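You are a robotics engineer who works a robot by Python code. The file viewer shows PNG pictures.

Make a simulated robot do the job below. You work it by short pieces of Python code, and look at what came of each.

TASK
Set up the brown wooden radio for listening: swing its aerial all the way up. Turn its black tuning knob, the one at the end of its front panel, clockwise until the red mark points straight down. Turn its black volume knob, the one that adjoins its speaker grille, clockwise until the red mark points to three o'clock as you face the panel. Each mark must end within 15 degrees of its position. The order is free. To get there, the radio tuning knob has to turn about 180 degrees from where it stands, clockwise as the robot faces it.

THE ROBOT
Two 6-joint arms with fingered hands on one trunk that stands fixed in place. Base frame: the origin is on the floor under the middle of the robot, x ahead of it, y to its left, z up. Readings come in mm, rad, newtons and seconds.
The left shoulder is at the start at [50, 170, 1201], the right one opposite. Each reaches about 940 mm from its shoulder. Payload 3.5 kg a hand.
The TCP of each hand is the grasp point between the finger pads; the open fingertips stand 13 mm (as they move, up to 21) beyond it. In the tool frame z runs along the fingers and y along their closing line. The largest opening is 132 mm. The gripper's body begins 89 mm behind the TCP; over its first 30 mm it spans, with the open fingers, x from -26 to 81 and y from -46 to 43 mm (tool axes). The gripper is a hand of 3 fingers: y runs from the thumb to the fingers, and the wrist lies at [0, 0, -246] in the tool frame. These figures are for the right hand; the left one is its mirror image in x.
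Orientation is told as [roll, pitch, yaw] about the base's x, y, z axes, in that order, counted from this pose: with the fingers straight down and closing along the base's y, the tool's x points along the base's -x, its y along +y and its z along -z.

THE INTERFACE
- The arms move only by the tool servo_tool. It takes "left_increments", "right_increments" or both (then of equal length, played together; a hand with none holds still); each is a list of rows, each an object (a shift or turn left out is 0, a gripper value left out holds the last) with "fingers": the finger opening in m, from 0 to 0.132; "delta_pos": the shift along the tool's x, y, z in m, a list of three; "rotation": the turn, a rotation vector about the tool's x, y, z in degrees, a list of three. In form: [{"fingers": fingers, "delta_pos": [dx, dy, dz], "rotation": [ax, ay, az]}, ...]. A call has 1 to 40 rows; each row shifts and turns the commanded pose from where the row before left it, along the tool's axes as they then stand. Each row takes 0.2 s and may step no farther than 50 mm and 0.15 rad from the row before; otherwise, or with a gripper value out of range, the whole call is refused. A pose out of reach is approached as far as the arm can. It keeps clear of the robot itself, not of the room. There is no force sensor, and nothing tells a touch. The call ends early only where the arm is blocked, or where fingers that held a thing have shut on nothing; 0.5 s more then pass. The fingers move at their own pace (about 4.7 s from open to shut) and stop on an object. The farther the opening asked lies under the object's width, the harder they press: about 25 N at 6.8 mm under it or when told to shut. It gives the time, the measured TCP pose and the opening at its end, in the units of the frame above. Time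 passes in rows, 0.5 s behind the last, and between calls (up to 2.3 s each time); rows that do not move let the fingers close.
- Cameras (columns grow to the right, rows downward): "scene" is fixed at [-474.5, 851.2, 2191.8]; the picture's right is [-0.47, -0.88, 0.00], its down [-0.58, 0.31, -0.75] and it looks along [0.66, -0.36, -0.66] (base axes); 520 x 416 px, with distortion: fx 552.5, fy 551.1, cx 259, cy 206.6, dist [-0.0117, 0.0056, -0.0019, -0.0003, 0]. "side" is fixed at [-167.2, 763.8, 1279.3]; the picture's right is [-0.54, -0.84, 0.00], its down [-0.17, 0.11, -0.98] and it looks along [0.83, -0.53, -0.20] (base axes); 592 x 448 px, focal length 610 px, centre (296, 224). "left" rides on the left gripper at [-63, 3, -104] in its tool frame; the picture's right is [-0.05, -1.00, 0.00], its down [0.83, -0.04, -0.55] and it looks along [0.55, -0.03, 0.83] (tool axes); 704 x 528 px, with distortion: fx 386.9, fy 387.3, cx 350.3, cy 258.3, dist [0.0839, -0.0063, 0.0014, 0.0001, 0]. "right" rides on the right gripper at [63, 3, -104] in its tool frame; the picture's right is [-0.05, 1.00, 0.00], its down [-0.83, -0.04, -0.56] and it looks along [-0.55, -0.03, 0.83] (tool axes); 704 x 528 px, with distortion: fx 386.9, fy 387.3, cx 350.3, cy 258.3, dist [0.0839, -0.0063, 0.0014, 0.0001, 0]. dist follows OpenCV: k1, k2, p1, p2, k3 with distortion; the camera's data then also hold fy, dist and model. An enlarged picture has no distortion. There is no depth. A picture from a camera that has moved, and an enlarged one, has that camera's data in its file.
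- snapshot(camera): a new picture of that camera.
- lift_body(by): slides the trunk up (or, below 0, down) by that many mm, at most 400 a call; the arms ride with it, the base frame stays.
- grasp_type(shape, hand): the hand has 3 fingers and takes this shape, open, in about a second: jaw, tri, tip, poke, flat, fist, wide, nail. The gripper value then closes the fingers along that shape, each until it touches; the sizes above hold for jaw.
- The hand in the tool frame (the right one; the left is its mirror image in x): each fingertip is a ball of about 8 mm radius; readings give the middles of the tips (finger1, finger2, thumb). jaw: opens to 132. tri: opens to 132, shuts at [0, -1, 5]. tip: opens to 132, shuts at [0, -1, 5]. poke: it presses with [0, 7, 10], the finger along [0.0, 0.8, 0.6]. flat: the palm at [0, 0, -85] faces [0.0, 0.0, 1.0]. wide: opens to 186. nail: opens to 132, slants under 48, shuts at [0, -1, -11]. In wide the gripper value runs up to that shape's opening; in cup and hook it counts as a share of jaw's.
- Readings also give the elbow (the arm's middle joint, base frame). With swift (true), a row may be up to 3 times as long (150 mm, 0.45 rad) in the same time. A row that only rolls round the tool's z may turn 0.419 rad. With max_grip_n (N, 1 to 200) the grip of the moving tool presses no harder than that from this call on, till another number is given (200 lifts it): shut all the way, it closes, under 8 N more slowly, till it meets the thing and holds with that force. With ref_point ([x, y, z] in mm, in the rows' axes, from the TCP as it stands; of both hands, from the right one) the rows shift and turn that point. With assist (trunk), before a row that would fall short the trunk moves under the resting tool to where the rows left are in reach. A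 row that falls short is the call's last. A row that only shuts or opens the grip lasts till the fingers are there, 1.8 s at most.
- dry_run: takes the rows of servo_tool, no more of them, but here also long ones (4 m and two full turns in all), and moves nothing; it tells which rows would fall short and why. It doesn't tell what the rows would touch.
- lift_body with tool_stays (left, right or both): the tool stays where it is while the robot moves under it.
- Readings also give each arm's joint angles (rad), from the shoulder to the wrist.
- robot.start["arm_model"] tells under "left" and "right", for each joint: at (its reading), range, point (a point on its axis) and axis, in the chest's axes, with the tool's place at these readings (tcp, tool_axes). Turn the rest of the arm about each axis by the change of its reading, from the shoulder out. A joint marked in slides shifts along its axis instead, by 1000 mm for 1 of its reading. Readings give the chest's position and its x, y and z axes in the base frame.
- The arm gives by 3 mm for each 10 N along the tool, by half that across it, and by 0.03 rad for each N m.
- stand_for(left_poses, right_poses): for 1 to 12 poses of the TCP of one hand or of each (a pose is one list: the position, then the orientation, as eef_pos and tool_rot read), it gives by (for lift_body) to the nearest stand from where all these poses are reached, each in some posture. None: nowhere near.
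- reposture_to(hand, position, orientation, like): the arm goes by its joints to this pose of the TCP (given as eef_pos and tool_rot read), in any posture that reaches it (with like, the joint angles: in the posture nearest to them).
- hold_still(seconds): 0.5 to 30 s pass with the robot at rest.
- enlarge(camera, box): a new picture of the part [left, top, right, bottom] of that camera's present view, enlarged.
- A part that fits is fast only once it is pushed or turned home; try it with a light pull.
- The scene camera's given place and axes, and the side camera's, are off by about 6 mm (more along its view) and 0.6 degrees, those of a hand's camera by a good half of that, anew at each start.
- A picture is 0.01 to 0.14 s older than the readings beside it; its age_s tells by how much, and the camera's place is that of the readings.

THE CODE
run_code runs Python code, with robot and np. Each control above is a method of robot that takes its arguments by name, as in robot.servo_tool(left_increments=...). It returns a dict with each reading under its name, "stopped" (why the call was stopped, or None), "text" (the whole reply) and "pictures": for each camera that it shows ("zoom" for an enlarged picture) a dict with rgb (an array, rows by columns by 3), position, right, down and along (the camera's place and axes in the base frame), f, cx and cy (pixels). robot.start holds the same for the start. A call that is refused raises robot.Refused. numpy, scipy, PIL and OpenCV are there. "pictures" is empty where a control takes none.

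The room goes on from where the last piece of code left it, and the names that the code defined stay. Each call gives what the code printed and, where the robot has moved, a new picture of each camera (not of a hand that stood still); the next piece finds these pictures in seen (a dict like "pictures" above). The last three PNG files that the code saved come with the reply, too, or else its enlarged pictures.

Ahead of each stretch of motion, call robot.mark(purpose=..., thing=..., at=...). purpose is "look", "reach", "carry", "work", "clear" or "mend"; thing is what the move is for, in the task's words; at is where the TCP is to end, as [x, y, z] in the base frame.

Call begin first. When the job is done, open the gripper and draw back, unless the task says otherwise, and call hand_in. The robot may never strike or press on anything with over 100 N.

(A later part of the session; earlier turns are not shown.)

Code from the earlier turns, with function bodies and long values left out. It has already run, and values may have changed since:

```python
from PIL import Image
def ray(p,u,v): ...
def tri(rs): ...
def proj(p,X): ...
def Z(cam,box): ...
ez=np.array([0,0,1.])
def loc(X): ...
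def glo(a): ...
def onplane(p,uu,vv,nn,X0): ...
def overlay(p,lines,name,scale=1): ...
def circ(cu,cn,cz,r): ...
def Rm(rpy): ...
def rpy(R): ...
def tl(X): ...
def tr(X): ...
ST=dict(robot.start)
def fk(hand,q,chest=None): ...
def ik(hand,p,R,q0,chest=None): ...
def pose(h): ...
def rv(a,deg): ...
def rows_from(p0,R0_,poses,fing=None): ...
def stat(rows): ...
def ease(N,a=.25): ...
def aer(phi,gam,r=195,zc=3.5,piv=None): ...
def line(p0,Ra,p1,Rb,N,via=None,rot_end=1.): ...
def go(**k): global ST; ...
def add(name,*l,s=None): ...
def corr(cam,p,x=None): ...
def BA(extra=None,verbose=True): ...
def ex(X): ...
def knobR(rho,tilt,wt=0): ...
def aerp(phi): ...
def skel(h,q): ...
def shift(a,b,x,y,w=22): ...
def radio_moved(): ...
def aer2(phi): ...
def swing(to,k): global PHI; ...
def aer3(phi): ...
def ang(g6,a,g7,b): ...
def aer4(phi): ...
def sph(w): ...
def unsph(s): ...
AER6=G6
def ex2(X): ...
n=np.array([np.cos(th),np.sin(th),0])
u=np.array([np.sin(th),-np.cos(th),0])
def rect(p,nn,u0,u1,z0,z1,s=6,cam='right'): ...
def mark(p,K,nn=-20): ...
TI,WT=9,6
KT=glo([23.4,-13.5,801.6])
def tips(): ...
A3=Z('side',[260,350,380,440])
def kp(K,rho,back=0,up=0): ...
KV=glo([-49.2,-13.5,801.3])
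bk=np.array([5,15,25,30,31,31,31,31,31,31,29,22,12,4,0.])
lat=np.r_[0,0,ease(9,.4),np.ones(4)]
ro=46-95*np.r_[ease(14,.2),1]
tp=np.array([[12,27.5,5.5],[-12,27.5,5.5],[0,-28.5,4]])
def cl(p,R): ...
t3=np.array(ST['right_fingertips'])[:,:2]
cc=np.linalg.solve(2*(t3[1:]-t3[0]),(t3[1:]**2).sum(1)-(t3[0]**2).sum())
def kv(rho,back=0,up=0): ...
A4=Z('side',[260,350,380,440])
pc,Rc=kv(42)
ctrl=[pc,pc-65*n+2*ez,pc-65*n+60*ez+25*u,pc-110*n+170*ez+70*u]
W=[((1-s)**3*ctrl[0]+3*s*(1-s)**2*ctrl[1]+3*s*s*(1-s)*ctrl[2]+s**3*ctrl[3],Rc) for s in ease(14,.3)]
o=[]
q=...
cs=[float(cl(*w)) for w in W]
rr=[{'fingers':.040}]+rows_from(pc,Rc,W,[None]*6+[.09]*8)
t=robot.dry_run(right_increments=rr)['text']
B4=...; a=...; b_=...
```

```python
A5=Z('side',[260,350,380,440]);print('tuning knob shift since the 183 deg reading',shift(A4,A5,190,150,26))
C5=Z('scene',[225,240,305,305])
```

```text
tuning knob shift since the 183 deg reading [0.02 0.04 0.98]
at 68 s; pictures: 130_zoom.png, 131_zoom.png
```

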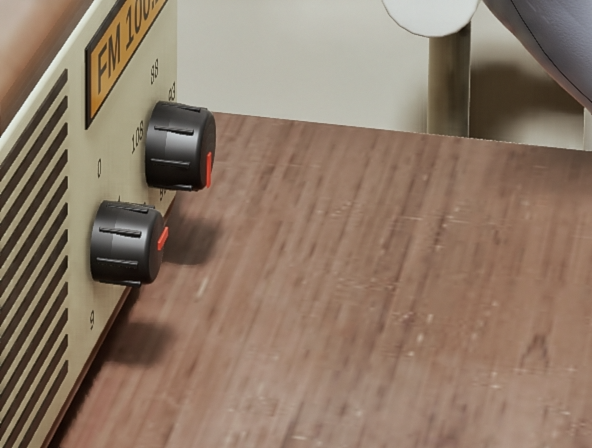

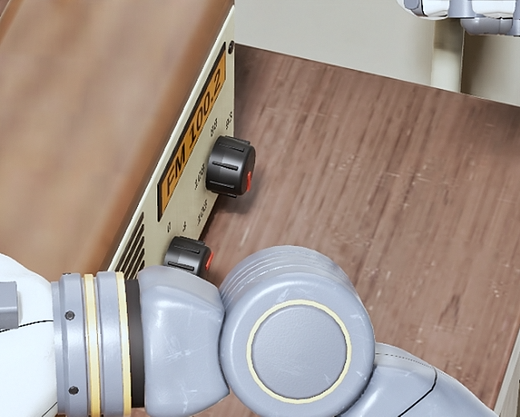

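Request:
hand_in()

```text
Handed in.
```

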